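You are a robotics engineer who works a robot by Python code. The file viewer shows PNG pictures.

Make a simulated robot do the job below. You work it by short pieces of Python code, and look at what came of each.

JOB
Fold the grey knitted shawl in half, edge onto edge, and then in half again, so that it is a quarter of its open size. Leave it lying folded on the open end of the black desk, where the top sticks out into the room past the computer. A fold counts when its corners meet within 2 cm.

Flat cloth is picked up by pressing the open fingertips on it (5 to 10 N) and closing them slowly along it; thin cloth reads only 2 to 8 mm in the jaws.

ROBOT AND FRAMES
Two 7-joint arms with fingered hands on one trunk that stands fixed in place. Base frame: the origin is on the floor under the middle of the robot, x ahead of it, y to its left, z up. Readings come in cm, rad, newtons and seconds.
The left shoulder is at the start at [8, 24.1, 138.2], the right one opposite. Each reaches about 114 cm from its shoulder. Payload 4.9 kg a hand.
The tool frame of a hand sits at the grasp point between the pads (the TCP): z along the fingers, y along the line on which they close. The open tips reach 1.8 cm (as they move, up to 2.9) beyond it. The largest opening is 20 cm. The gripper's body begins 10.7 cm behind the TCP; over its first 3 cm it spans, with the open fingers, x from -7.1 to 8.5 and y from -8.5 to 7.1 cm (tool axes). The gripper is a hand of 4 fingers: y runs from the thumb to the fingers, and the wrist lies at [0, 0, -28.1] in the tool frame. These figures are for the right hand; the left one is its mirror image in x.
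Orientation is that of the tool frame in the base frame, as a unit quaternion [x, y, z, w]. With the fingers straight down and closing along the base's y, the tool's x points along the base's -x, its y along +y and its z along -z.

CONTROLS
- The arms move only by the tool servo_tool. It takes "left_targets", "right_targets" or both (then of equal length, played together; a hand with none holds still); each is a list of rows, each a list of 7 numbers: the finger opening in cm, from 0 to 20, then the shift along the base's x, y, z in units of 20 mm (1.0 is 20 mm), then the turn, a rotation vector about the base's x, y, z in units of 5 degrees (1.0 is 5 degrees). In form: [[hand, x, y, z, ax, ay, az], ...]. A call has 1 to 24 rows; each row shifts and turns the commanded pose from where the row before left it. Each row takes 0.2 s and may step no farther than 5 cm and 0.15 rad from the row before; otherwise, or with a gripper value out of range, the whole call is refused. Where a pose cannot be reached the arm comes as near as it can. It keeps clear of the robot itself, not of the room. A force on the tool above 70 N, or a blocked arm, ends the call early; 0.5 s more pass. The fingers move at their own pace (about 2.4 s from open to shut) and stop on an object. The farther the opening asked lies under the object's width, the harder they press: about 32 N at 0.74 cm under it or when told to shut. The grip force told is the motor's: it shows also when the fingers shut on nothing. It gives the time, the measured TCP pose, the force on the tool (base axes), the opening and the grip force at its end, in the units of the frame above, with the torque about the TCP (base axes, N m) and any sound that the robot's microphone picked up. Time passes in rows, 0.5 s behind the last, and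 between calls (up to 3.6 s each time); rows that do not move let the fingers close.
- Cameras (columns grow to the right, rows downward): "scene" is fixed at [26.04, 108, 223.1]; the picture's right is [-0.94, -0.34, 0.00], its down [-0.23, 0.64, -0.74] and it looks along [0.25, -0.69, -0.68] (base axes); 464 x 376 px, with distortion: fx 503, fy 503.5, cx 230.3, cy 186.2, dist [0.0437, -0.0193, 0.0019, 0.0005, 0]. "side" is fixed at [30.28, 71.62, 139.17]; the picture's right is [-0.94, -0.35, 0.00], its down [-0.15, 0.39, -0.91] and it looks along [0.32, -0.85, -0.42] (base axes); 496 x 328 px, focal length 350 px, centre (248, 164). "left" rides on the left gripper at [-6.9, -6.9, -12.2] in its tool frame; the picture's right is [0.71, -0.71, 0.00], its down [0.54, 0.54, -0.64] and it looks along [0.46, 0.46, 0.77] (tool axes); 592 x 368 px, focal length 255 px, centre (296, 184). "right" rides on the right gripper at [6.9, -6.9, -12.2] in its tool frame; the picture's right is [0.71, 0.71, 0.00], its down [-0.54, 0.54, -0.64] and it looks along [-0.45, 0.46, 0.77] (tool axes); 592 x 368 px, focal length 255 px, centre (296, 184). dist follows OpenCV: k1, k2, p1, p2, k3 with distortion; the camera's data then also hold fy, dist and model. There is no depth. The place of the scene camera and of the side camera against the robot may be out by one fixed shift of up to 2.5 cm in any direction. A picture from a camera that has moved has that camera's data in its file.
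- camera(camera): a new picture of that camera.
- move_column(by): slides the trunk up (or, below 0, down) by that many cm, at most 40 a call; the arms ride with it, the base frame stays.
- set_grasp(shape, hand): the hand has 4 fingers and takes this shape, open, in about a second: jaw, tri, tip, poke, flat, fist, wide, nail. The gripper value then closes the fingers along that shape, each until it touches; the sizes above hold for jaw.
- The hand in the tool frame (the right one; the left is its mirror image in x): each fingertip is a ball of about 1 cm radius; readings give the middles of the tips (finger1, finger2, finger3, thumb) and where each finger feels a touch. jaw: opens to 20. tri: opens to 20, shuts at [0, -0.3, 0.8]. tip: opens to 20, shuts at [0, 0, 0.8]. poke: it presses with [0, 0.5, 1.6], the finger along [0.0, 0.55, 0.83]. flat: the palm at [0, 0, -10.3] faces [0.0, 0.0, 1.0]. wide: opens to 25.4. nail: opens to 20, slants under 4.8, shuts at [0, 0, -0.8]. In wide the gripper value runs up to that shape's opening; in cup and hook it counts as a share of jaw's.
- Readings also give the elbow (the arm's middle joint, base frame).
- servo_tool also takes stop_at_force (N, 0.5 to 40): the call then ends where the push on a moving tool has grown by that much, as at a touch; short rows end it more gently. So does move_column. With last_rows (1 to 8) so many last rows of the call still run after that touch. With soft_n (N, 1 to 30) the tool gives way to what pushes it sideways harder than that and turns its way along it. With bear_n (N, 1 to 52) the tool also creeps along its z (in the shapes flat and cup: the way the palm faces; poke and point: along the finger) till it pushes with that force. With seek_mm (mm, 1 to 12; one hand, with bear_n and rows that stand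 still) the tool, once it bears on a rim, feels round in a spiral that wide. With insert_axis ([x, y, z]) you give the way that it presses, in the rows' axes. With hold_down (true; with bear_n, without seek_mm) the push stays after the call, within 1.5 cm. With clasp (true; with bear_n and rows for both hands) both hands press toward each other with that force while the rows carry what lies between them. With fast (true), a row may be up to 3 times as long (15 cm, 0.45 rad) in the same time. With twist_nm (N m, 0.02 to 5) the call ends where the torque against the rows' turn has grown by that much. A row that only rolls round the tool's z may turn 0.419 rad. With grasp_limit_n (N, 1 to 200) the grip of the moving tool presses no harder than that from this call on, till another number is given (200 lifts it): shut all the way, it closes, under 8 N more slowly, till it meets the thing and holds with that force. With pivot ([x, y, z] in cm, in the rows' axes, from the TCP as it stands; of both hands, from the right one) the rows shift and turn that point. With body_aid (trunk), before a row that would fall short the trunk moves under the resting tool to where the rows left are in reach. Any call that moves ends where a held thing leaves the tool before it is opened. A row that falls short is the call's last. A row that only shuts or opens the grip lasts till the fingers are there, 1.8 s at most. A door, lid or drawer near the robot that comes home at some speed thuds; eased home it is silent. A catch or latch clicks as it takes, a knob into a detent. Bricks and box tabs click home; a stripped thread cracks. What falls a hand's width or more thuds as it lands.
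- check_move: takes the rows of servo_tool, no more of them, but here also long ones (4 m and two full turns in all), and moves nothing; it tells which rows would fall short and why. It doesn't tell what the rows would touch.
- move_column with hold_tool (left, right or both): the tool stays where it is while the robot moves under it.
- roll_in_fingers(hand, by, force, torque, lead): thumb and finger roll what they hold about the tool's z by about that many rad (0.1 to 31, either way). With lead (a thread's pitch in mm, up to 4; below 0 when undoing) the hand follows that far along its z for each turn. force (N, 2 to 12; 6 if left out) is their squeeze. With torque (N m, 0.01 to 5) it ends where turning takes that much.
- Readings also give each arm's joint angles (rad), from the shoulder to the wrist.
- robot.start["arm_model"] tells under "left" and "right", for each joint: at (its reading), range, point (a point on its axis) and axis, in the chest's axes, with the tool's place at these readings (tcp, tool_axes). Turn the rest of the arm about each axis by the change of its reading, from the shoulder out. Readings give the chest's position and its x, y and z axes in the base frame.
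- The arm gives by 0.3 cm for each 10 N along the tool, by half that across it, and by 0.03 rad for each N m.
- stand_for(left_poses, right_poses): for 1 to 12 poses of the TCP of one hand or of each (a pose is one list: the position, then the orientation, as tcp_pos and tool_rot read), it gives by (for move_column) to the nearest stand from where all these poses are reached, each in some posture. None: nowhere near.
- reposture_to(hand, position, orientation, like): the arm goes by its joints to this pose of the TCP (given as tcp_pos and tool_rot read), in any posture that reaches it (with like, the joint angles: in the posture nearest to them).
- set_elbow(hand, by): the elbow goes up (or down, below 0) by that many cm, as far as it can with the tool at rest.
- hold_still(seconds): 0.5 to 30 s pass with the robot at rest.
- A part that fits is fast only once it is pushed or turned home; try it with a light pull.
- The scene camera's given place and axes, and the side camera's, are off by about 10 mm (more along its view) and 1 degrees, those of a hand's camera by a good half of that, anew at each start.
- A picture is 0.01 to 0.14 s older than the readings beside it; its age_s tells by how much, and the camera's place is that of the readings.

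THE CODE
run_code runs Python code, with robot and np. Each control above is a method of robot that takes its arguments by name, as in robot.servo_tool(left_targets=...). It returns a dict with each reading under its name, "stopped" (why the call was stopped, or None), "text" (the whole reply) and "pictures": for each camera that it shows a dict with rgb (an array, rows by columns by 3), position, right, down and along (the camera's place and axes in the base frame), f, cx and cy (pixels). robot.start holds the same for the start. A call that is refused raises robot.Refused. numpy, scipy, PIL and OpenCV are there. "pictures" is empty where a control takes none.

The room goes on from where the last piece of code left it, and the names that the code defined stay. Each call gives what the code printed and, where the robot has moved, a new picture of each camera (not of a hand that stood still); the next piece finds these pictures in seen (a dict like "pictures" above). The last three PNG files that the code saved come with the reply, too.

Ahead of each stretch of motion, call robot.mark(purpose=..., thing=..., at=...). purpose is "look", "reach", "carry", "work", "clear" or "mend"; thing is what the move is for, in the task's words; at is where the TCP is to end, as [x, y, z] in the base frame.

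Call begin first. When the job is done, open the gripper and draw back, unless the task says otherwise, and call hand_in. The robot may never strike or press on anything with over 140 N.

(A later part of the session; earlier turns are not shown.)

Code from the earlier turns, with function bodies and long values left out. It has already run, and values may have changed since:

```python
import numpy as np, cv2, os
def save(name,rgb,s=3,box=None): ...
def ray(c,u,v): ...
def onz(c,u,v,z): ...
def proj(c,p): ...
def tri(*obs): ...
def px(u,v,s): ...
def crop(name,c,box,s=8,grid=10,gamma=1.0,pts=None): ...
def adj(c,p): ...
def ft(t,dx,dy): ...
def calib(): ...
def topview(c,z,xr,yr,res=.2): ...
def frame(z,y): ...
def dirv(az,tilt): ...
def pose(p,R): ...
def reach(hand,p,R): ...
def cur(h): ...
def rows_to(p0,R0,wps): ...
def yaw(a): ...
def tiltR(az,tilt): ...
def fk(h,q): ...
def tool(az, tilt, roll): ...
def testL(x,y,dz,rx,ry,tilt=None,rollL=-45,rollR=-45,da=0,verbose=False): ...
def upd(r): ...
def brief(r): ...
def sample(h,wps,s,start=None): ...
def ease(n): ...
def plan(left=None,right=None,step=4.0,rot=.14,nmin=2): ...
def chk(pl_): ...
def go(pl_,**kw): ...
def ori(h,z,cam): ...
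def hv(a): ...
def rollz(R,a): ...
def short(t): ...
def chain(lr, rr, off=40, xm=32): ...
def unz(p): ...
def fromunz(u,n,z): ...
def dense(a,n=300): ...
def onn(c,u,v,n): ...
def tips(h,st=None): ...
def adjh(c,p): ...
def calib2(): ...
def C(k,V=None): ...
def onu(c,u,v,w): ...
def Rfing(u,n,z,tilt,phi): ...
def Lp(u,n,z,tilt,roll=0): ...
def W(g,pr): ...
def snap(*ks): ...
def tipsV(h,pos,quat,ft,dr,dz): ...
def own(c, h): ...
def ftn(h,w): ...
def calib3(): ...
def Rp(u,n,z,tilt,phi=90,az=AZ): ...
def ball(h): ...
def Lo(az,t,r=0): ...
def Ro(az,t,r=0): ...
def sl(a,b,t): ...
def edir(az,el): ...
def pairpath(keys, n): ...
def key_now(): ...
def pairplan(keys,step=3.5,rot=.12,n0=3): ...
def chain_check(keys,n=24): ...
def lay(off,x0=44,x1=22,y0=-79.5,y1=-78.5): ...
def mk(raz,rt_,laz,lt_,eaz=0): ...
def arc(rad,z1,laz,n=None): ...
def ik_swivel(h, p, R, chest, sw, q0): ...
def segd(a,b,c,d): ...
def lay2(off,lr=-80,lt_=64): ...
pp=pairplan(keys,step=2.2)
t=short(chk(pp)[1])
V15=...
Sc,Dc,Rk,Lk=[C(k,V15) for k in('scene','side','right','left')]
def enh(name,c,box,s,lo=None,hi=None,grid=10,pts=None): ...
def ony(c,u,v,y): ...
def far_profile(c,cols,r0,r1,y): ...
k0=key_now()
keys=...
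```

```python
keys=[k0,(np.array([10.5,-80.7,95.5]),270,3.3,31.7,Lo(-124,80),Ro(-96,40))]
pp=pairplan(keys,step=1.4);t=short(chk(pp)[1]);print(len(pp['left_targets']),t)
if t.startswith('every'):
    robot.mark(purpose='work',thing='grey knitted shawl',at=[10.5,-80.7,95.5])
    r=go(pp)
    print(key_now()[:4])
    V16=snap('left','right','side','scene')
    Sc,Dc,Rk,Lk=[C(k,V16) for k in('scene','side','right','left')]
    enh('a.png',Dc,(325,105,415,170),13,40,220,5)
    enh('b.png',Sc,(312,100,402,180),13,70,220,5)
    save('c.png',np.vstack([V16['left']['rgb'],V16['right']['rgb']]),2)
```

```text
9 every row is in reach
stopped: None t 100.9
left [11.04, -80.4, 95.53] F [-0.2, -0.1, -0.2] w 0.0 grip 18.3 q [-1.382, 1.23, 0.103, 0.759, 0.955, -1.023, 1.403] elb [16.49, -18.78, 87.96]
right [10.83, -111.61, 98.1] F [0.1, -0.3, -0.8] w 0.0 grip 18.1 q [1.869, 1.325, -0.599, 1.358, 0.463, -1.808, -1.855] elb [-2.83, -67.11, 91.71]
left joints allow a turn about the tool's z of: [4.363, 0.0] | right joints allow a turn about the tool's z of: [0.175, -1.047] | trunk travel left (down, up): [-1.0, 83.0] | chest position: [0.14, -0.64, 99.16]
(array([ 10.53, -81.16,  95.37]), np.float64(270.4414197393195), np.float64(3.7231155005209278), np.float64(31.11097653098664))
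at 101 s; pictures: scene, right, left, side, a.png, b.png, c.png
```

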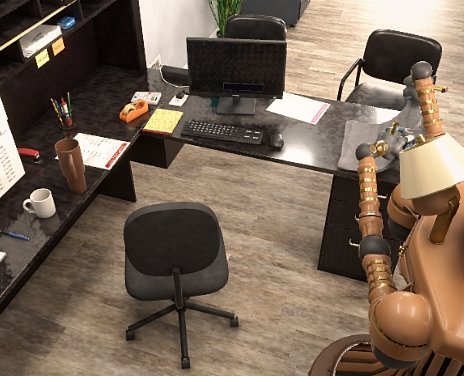

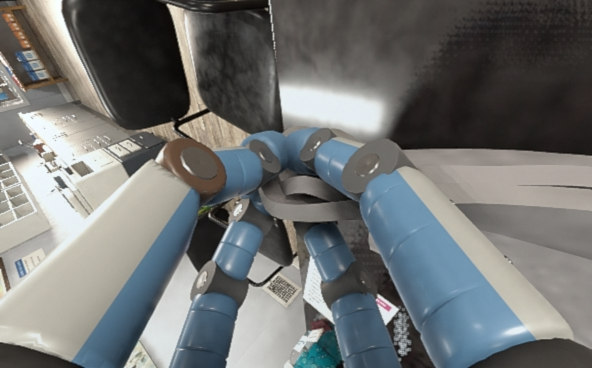

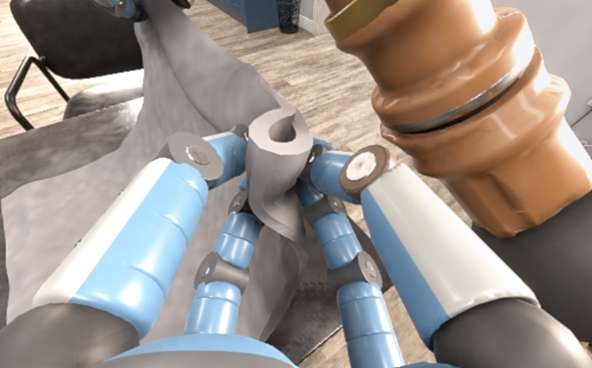

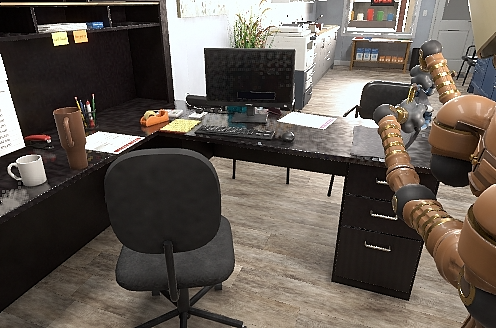

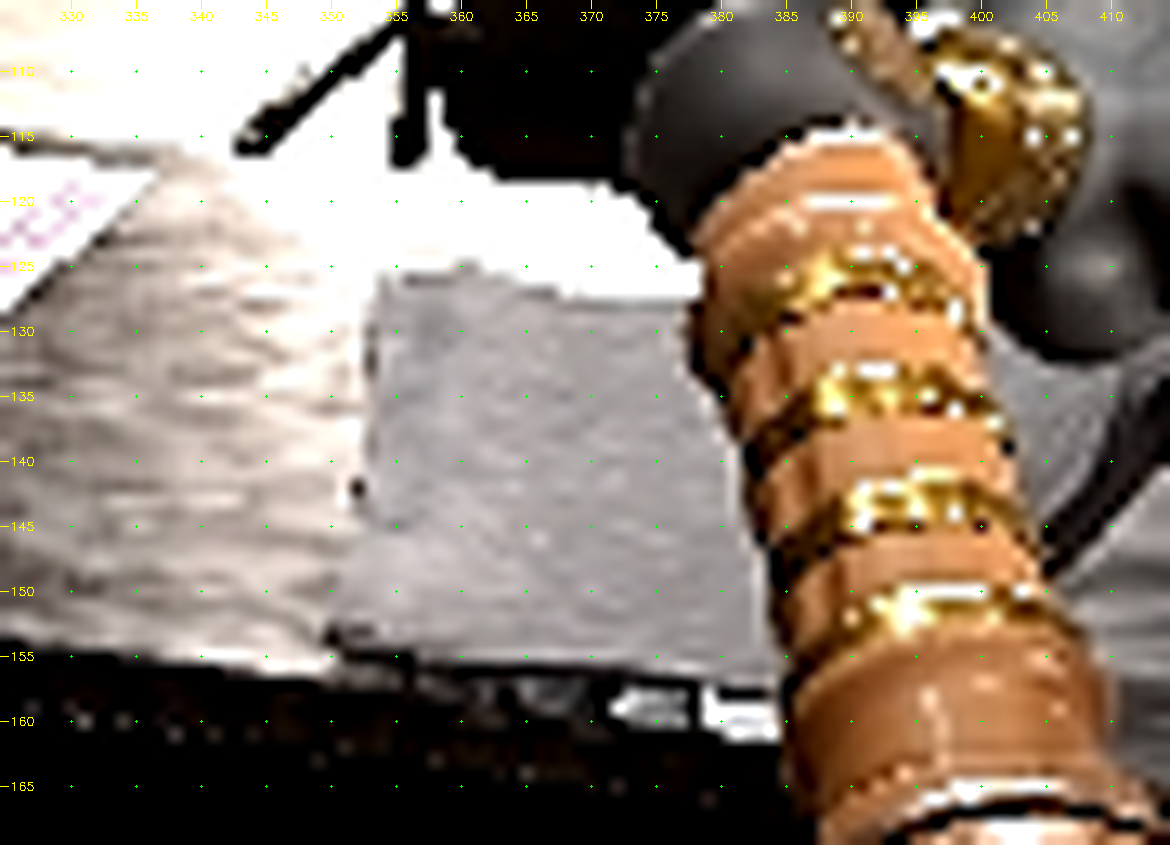

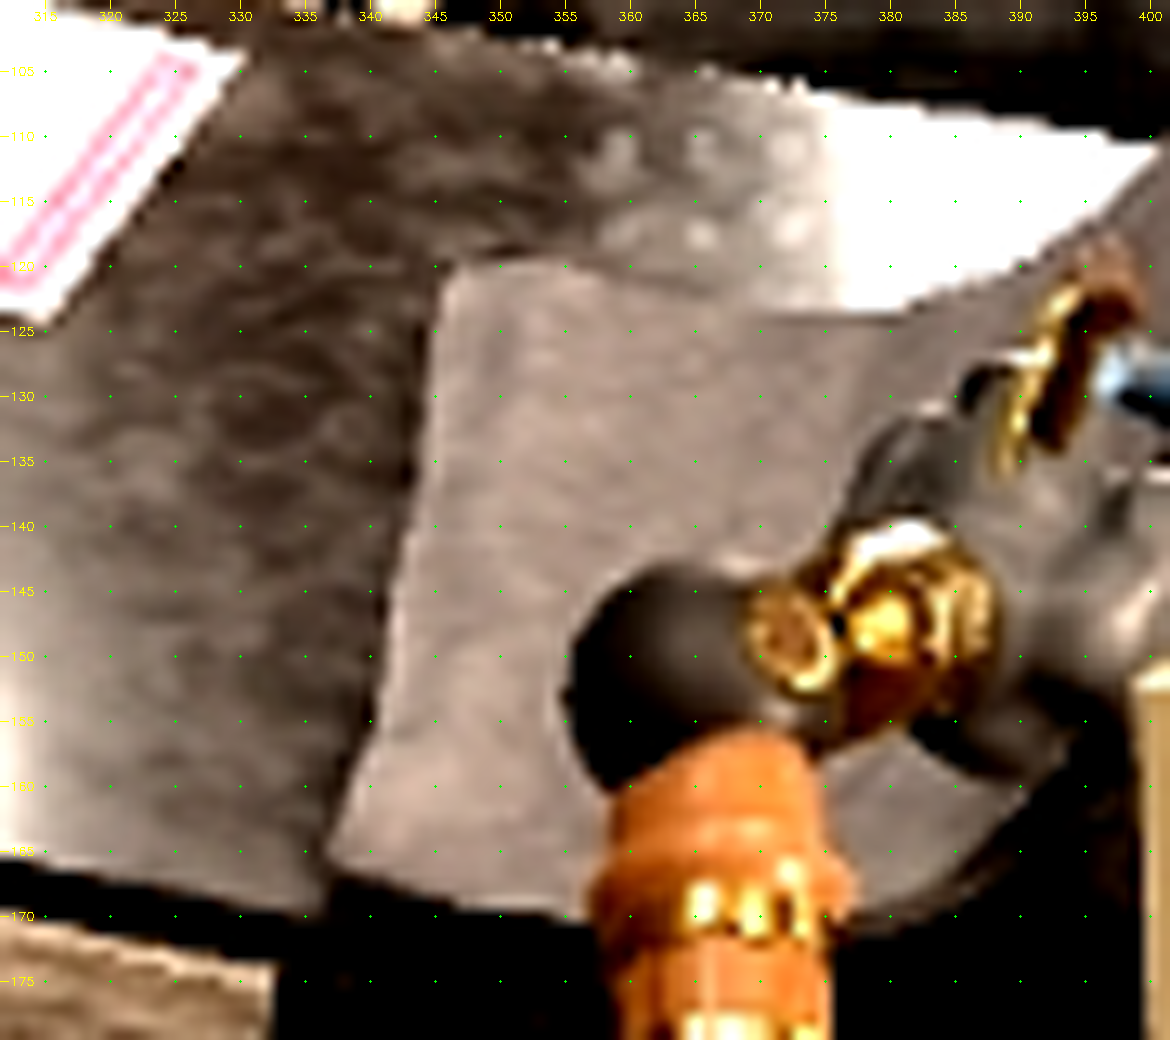

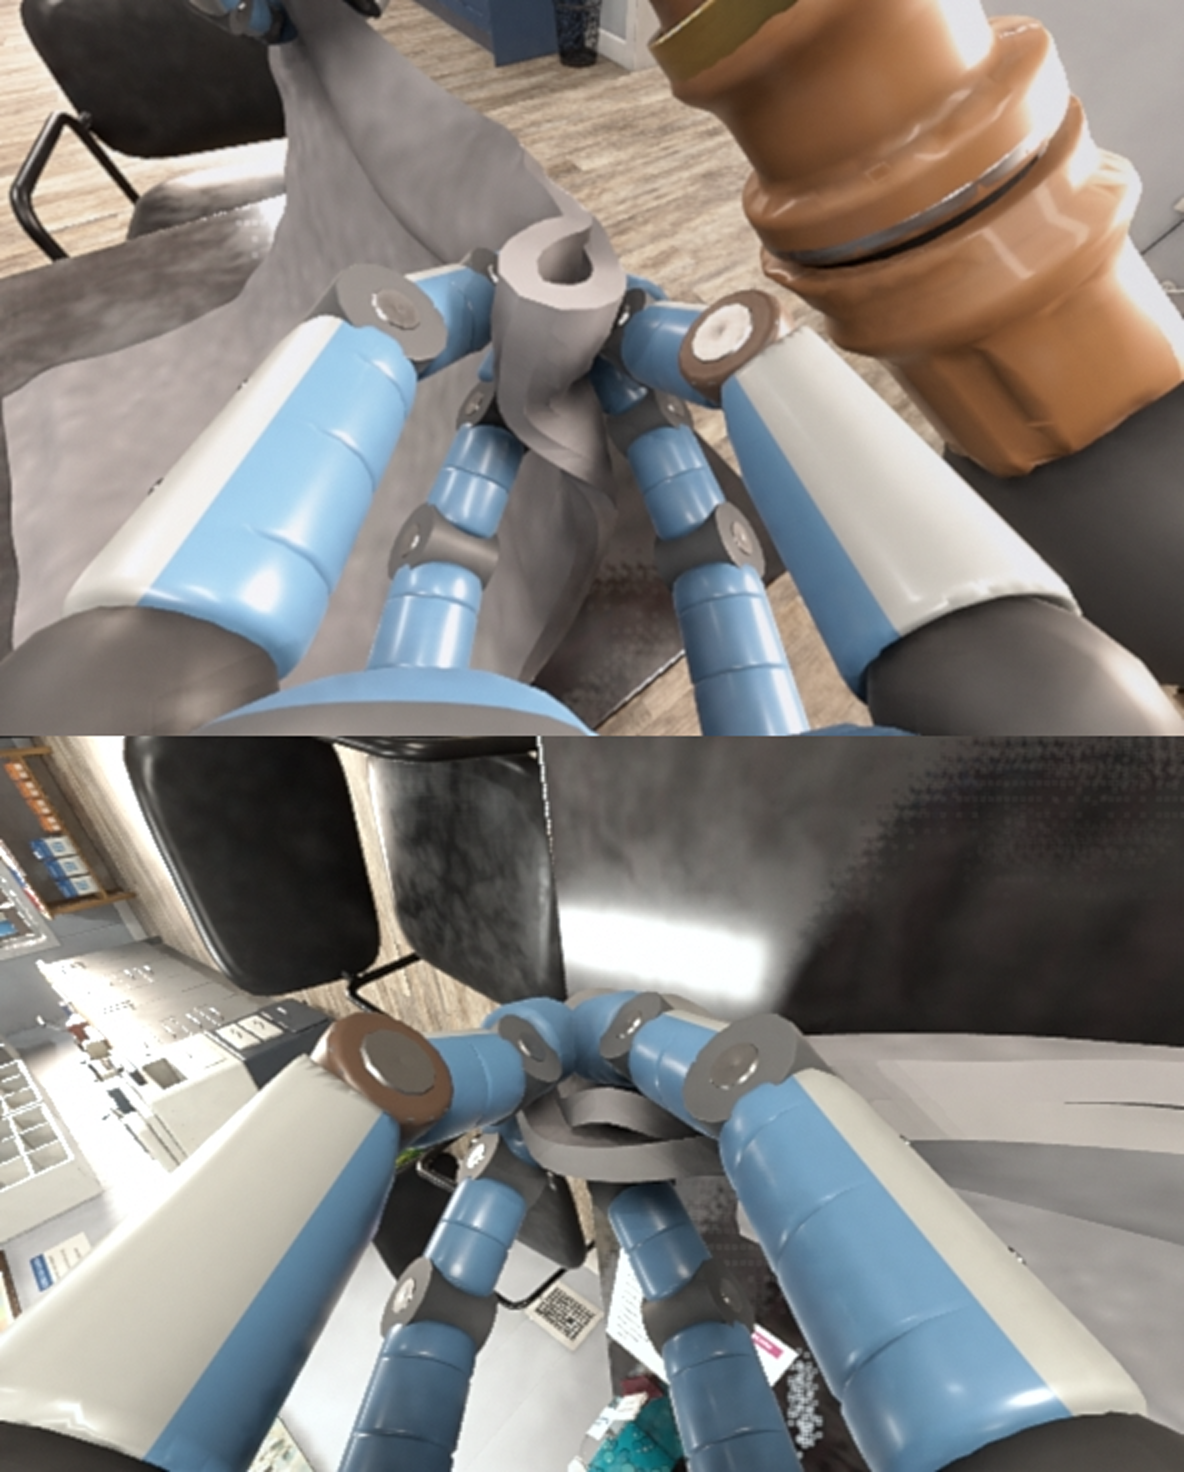

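```python
print([onz(Sc,u,v,77.2) for u,v in[(346,120),(336.5,165),(340.5,155)]],onz(Lk,1,199,77.2))
k0=key_now()
keys=[k0,(np.array([21,-81,102.]),270,3.3,31.7,Lo(-107,82),Ro(-90,42)),(np.array([35,-81.3,111.]),270,3.3,31.7,Lo(-88,85),Ro(-86,47))]
pp=pairplan(keys,step=2.6);t=short(chk(pp)[1]);print(len(pp['left_targets']),t)
if t.startswith('every'):
    robot.mark(purpose='mend',thing='grey knitted shawl',at=[35,-81.3,111])
    r=go(pp)
    print(key_now()[:4])
    V17=snap('left','right','side','scene')
    Sc,Dc,Rk,Lk=[C(k,V17) for k in('scene','side','right','left')]
    enh('a.png',Dc,(325,100,395,170),13,40,240,5)
    enh('b.png',Sc,(312,100,392,180),13,70,220,5)
    save('c.png',np.vstack([V17['left']['rgb'],V17['right']['rgb']]),2)
```

```text
[array([  39.71, -113.25,   77.2 ]), array([ 37.95, -75.63,  77.2 ]), array([ 37.49, -83.57,  77.2 ])] [  39.86 -114.04   77.2 ]
16 every row is in reach
stopped: None t 105.3
left [35.04, -80.14, 111.21] F [0.0, -0.9, -0.6] w 0.0 grip 17.9 q [-1.274, 1.339, 0.079, 0.878, 0.393, -0.796, 1.967] elb [21.35, -18.54, 92.82]
right [34.78, -112.36, 113.44] F [0.2, 0.7, -0.5] w 0.0 grip 17.9 q [1.477, 1.609, -0.539, 1.009, 0.358, -1.712, -1.883] elb [14.51, -68.38, 104.22]
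left joints allow a turn about the tool's z of: [6.283, -0.349] | right joints allow a turn about the tool's z of: [1.92, -1.396] | trunk travel left (down, up): [-1.0, 83.0] | chest position: [0.25, -0.55, 98.91]
(array([ 35.07, -81.07, 111.13]), np.float64(269.5707645809394), np.float64(3.009045557284944), np.float64(32.01840988721303))
at 106 s; pictures: scene, right, left, side, a.png, b.png, c.png
```

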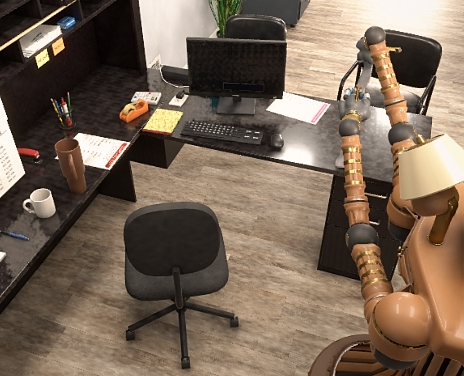

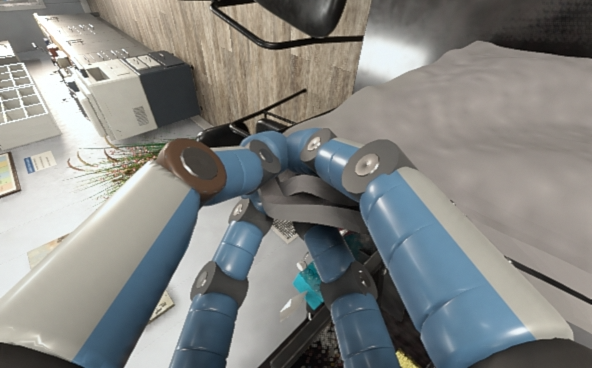

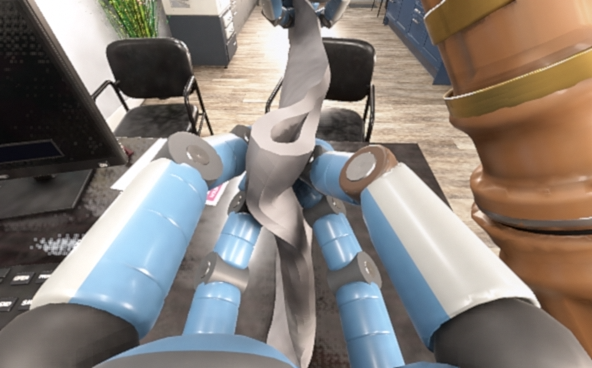

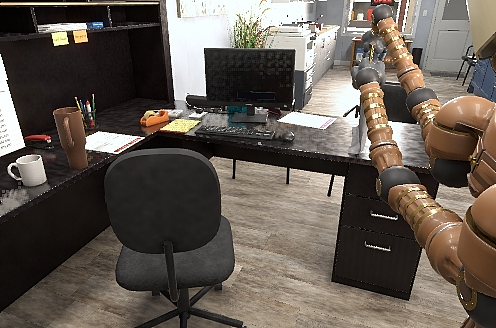

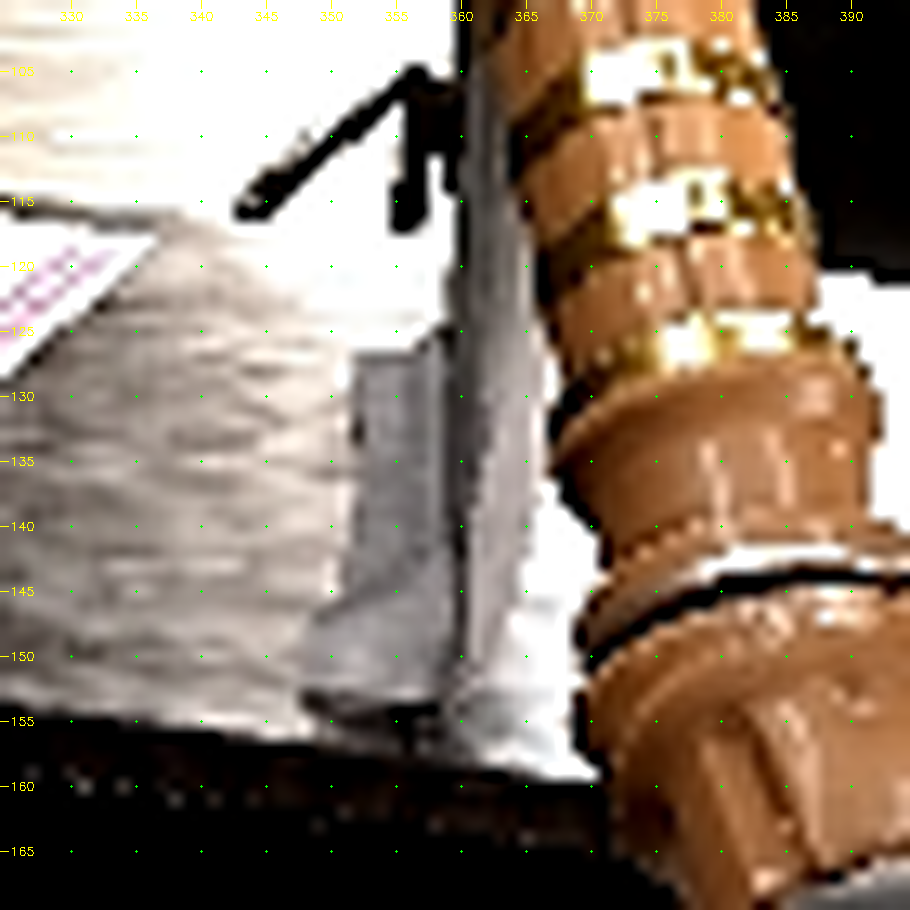

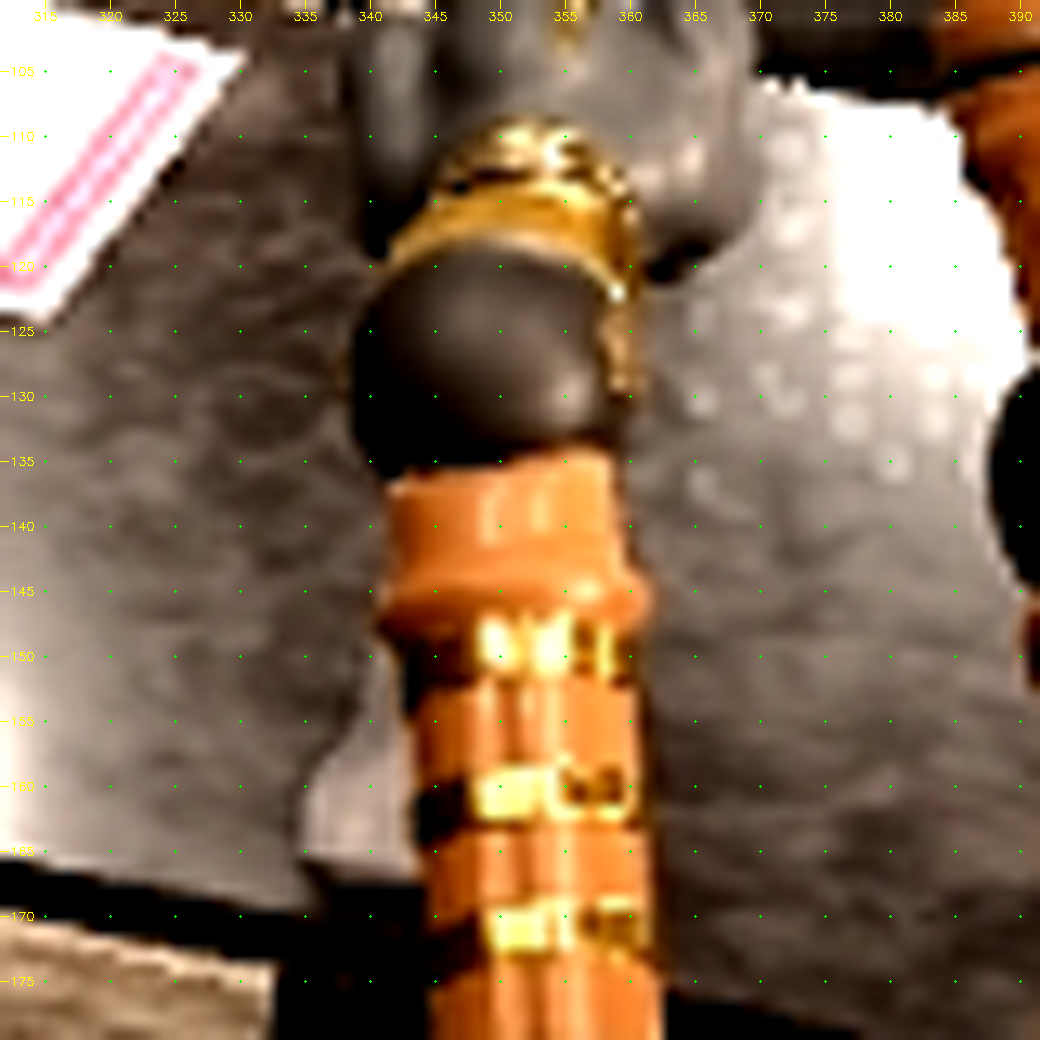

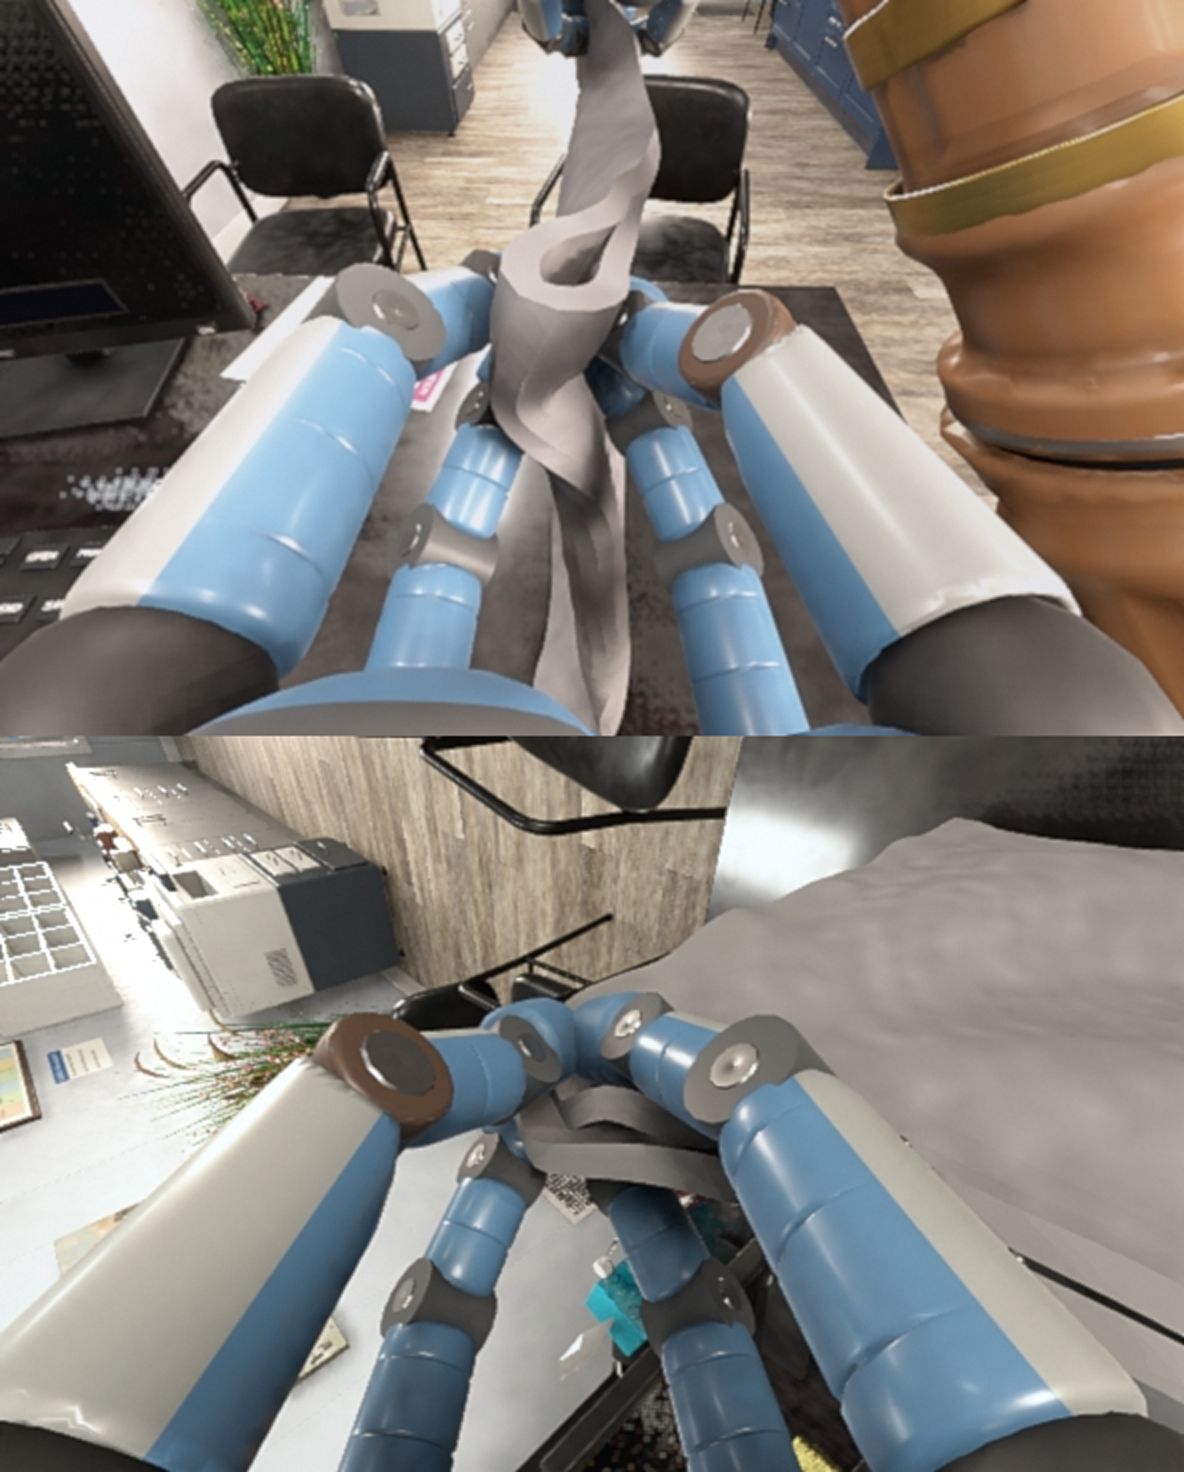

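```python
for z in(76.3,77,79,82):print(z,[onz(Rk,u,v,z) for u,v in[(480,41),(505,48),(550,55),(590,57),(445,53),(420,68)]])
print([onz(Dc,u,v,76.7) for u,v in[(351.7,126.7),(356,126.5),(347.5,153)]])
enh('a.png',Rk,(330,0,592,140),5,30,220)
```

```text
76.3 [array([  33.36, -115.14,   76.3 ]), array([  33.49, -112.  ,   76.3 ]), array([  33.16, -107.32,   76.3 ]), array([  32.54, -103.99,   76.3 ]), array([  35.76, -118.84,   76.3 ]), array([  38.69, -121.62,   76.3 ])]
77 [array([  33.23, -114.97,   77.  ]), array([  33.36, -111.88,   77.  ]), array([  33.04, -107.28,   77.  ]), array([  32.42, -104.  ,   77.  ]), array([  35.59, -118.62,   77.  ]), array([  38.48, -121.36,   77.  ])]
79 [array([  32.86, -114.5 ,   79.  ]), array([  32.99, -111.55,   79.  ]), array([  32.68, -107.16,   79.  ]), array([  32.1 , -104.03,   79.  ]), array([  35.12, -117.99,   79.  ]), array([  37.88, -120.6 ,   79.  ])]
82 [array([  32.32, -113.8 ,   82.  ]), array([  32.43, -111.06,   82.  ]), array([  32.15, -106.98,   82.  ]), array([  31.61, -104.07,   82.  ]), array([  34.41, -117.03,   82.  ]), array([  36.97, -119.46,   82.  ])]
[array([  40.42, -113.17,   76.7 ]), array([  38.31, -114.34,   76.7 ]), array([ 38.74, -75.68,  76.7 ])]
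at 106 s; pictures: a.png
```

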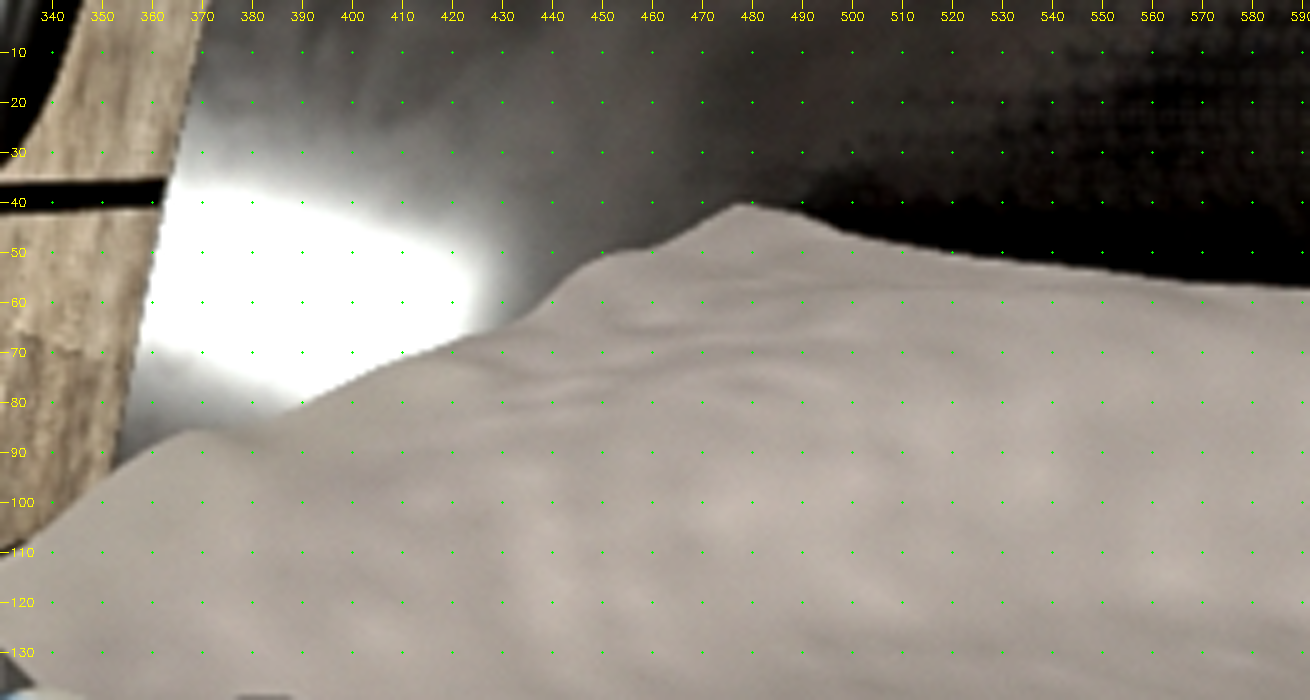

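```python
k0=key_now()
keys=[k0,(np.array([38,-81.3,113.6]),270,3.3,31.8,Lo(-85,86),Ro(-85,49))]
pp=pairplan(keys,step=1.2);t=short(chk(pp)[1]);print(len(pp['left_targets']),t)
if t.startswith('every'):
    robot.mark(purpose='mend',thing='grey knitted shawl',at=[38,-81.3,113.6])
    r=go(pp)
    print(key_now()[:4])
    V18=snap('left','right','side','scene')
    Sc,Dc,Rk,Lk=[C(k,V18) for k in('scene','side','right','left')]
    enh('a.png',Dc,(325,100,395,170),13,40,240,5)
    enh('b.png',Rk,(330,0,592,140),5,30,220)
    enh('c.png',Lk,(230,200,350,368),6,30,220)
```

```text
6 every row is in reach
stopped: None t 109.8
left [37.84, -80.48, 113.68] F [-0.2, -0.7, -0.2] w 0.0 grip 18.0 q [-1.262, 1.391, 0.089, 0.806, 0.346, -0.735, 1.993] elb [21.76, -18.5, 95.03]
right [38.09, -112.25, 115.89] F [0.6, 0.7, -1.1] w 0.0 grip 17.6 q [1.429, 1.656, -0.548, 0.939, 0.346, -1.667, -1.888] elb [16.37, -67.67, 106.5]
left joints allow a turn about the tool's z of: [6.283, -0.524] | right joints allow a turn about the tool's z of: [2.094, -1.222] | trunk travel left (down, up): [-1.0, 83.0] | chest position: [0.27, -0.54, 98.91]
(array([ 37.92, -81.4 , 113.62]), np.float64(270.4116179913723), np.float64(3.010470944552639), np.float64(31.59040776580569))
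at 110 s; pictures: scene, right, left, side, a.png, b.png, c.png
```

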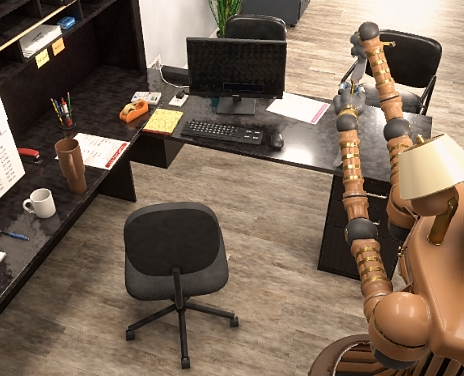

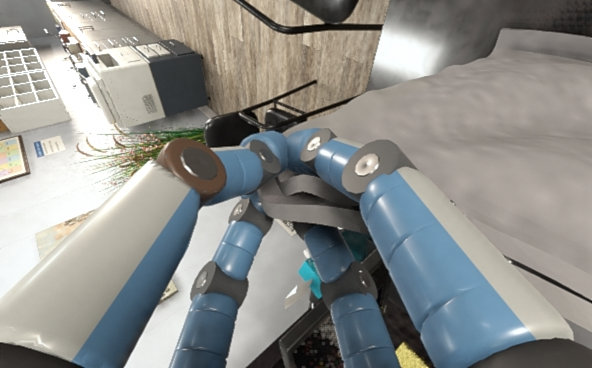

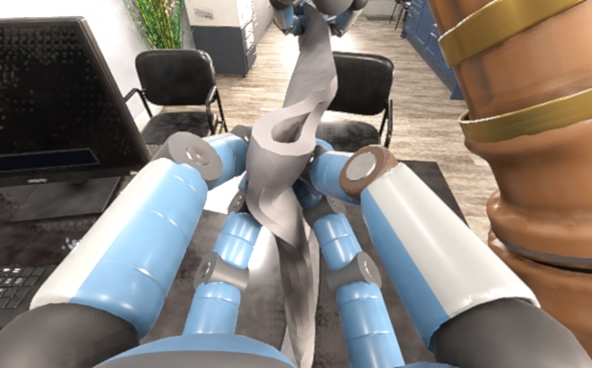

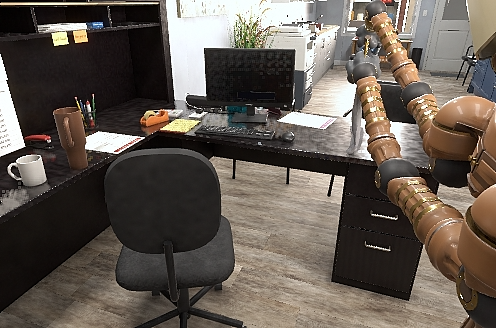

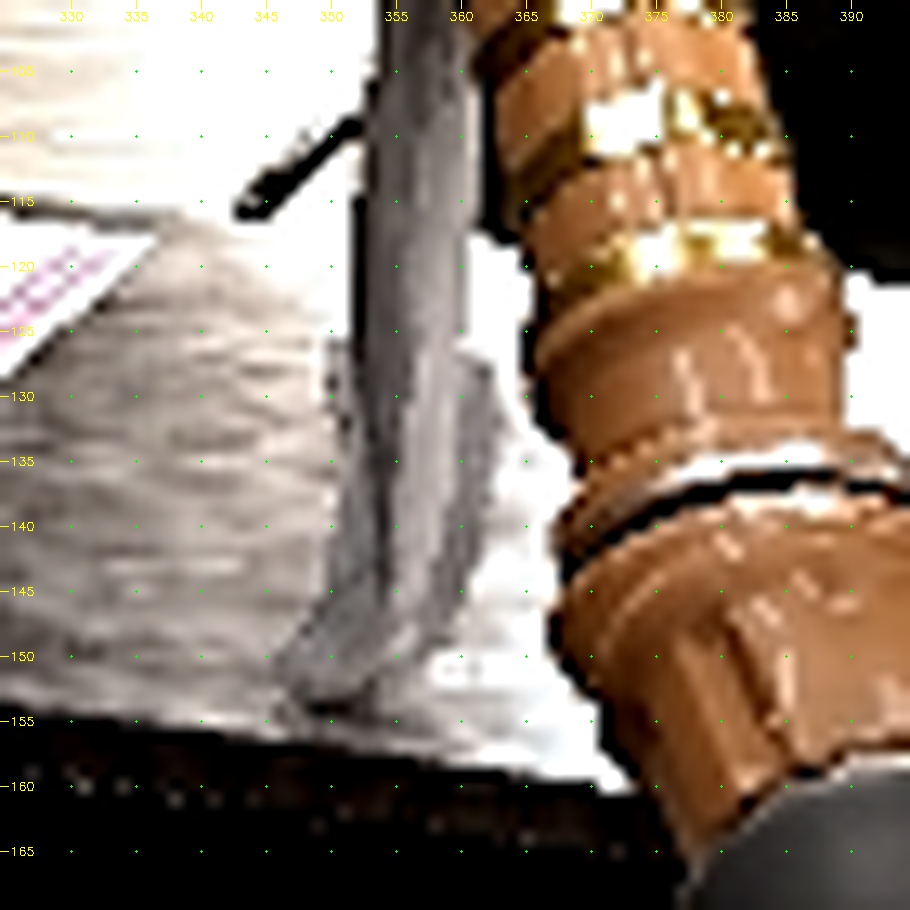

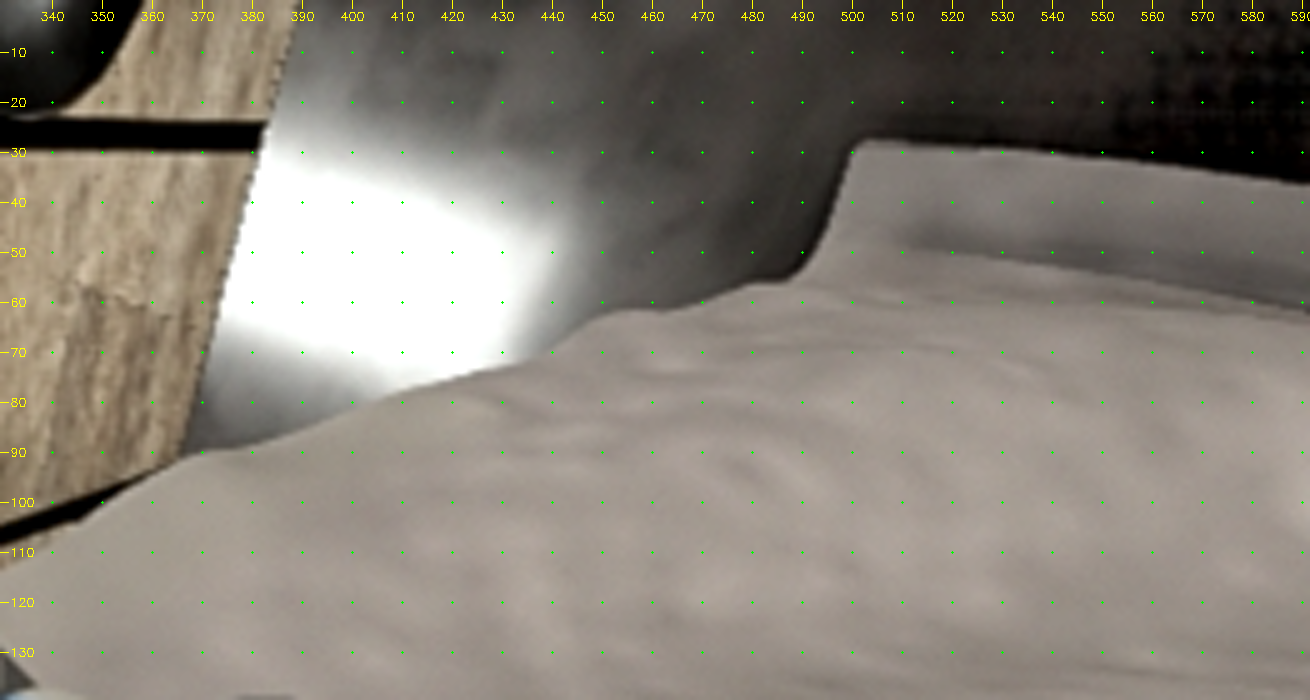

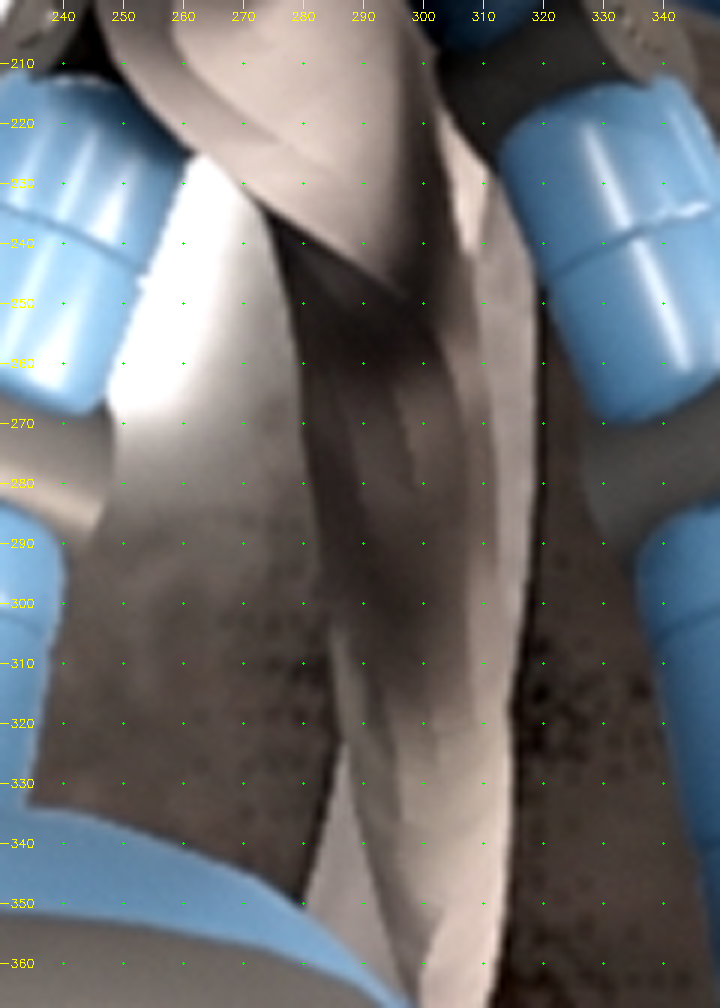

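```python
print([onz(Rk,u,v,76.7) for u,v in[(501,28),(545,30),(590,36),(490,54)]])
k0=key_now()
keys=[k0,(np.array([40,-81.3,117.6]),270,3.3,31.8,Lo(-83,87),Ro(-85,50)),(np.array([47,-81.3,119.]),270,3.3,31.8,Lo(-76,87),Ro(-83,54))]
pp=pairplan(keys,step=1.8);t=short(chk(pp)[1]);print(len(pp['left_targets']),t)
if t.startswith('every'):
    robot.mark(purpose='mend',thing='grey knitted shawl',at=[47,-81.3,119])
    r=go(pp)
    print(key_now()[:4])
```

```text
[array([  34.97, -115.49,   76.7 ]), array([  34.21, -110.91,   76.7 ]), array([  33.89, -106.73,   76.7 ]), array([  38.1, -115.1,   76.7])]
12 every row is in reach
stopped: None t 114.1
left [47.05, -80.46, 119.25] F [-0.8, -0.4, -0.6] w 0.0 grip 18.1 q [-1.197, 1.642, 0.099, 0.401, 0.223, -0.55, 2.056] elb [24.71, -16.89, 106.07]
right [46.81, -112.34, 121.47] F [0.3, 1.0, -1.3] w 0.0 grip 18.4 q [1.264, 1.803, -0.579, 0.663, 0.291, -1.497, -1.881] elb [23.15, -63.97, 112.81]
left joints allow a turn about the tool's z of: [5.411, -1.047] | right joints allow a turn about the tool's z of: [2.967, -1.222] | trunk travel left (down, up): [-1.0, 83.0] | chest position: [0.36, -0.58, 98.94]
(array([ 47.27, -81.36, 119.2 ]), np.float64(269.3335467387905), np.float64(3.1202095004395285), np.float64(31.775439323301306))
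at 114 s; pictures: scene, right, left, side
```

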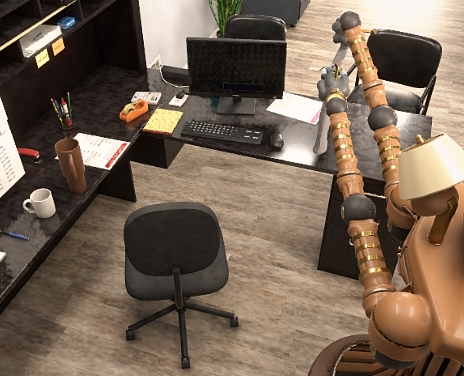

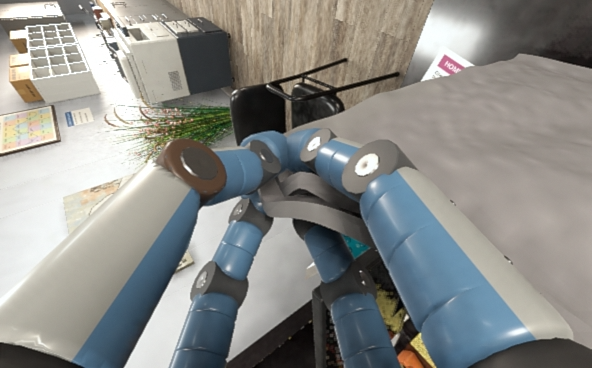

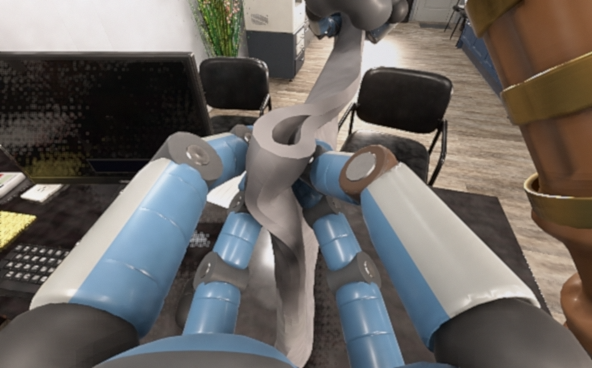

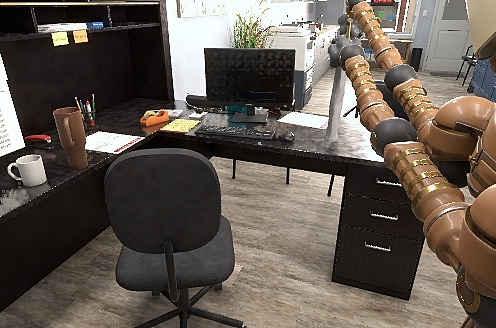

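```python
V19=snap('left','right','side','scene')
Sc,Dc,Rk,Lk=[C(k,V19) for k in('scene','side','right','left')]
enh('a.png',Dc,(310,90,380,160),13,40,240,5)
enh('b.png',Rk,(330,0,592,140),5,30,220)
enh('c.png',Sc,(300,105,360,170),14,60,230,5)
```

```text
at 117 s; pictures: a.png, b.png, c.png
```

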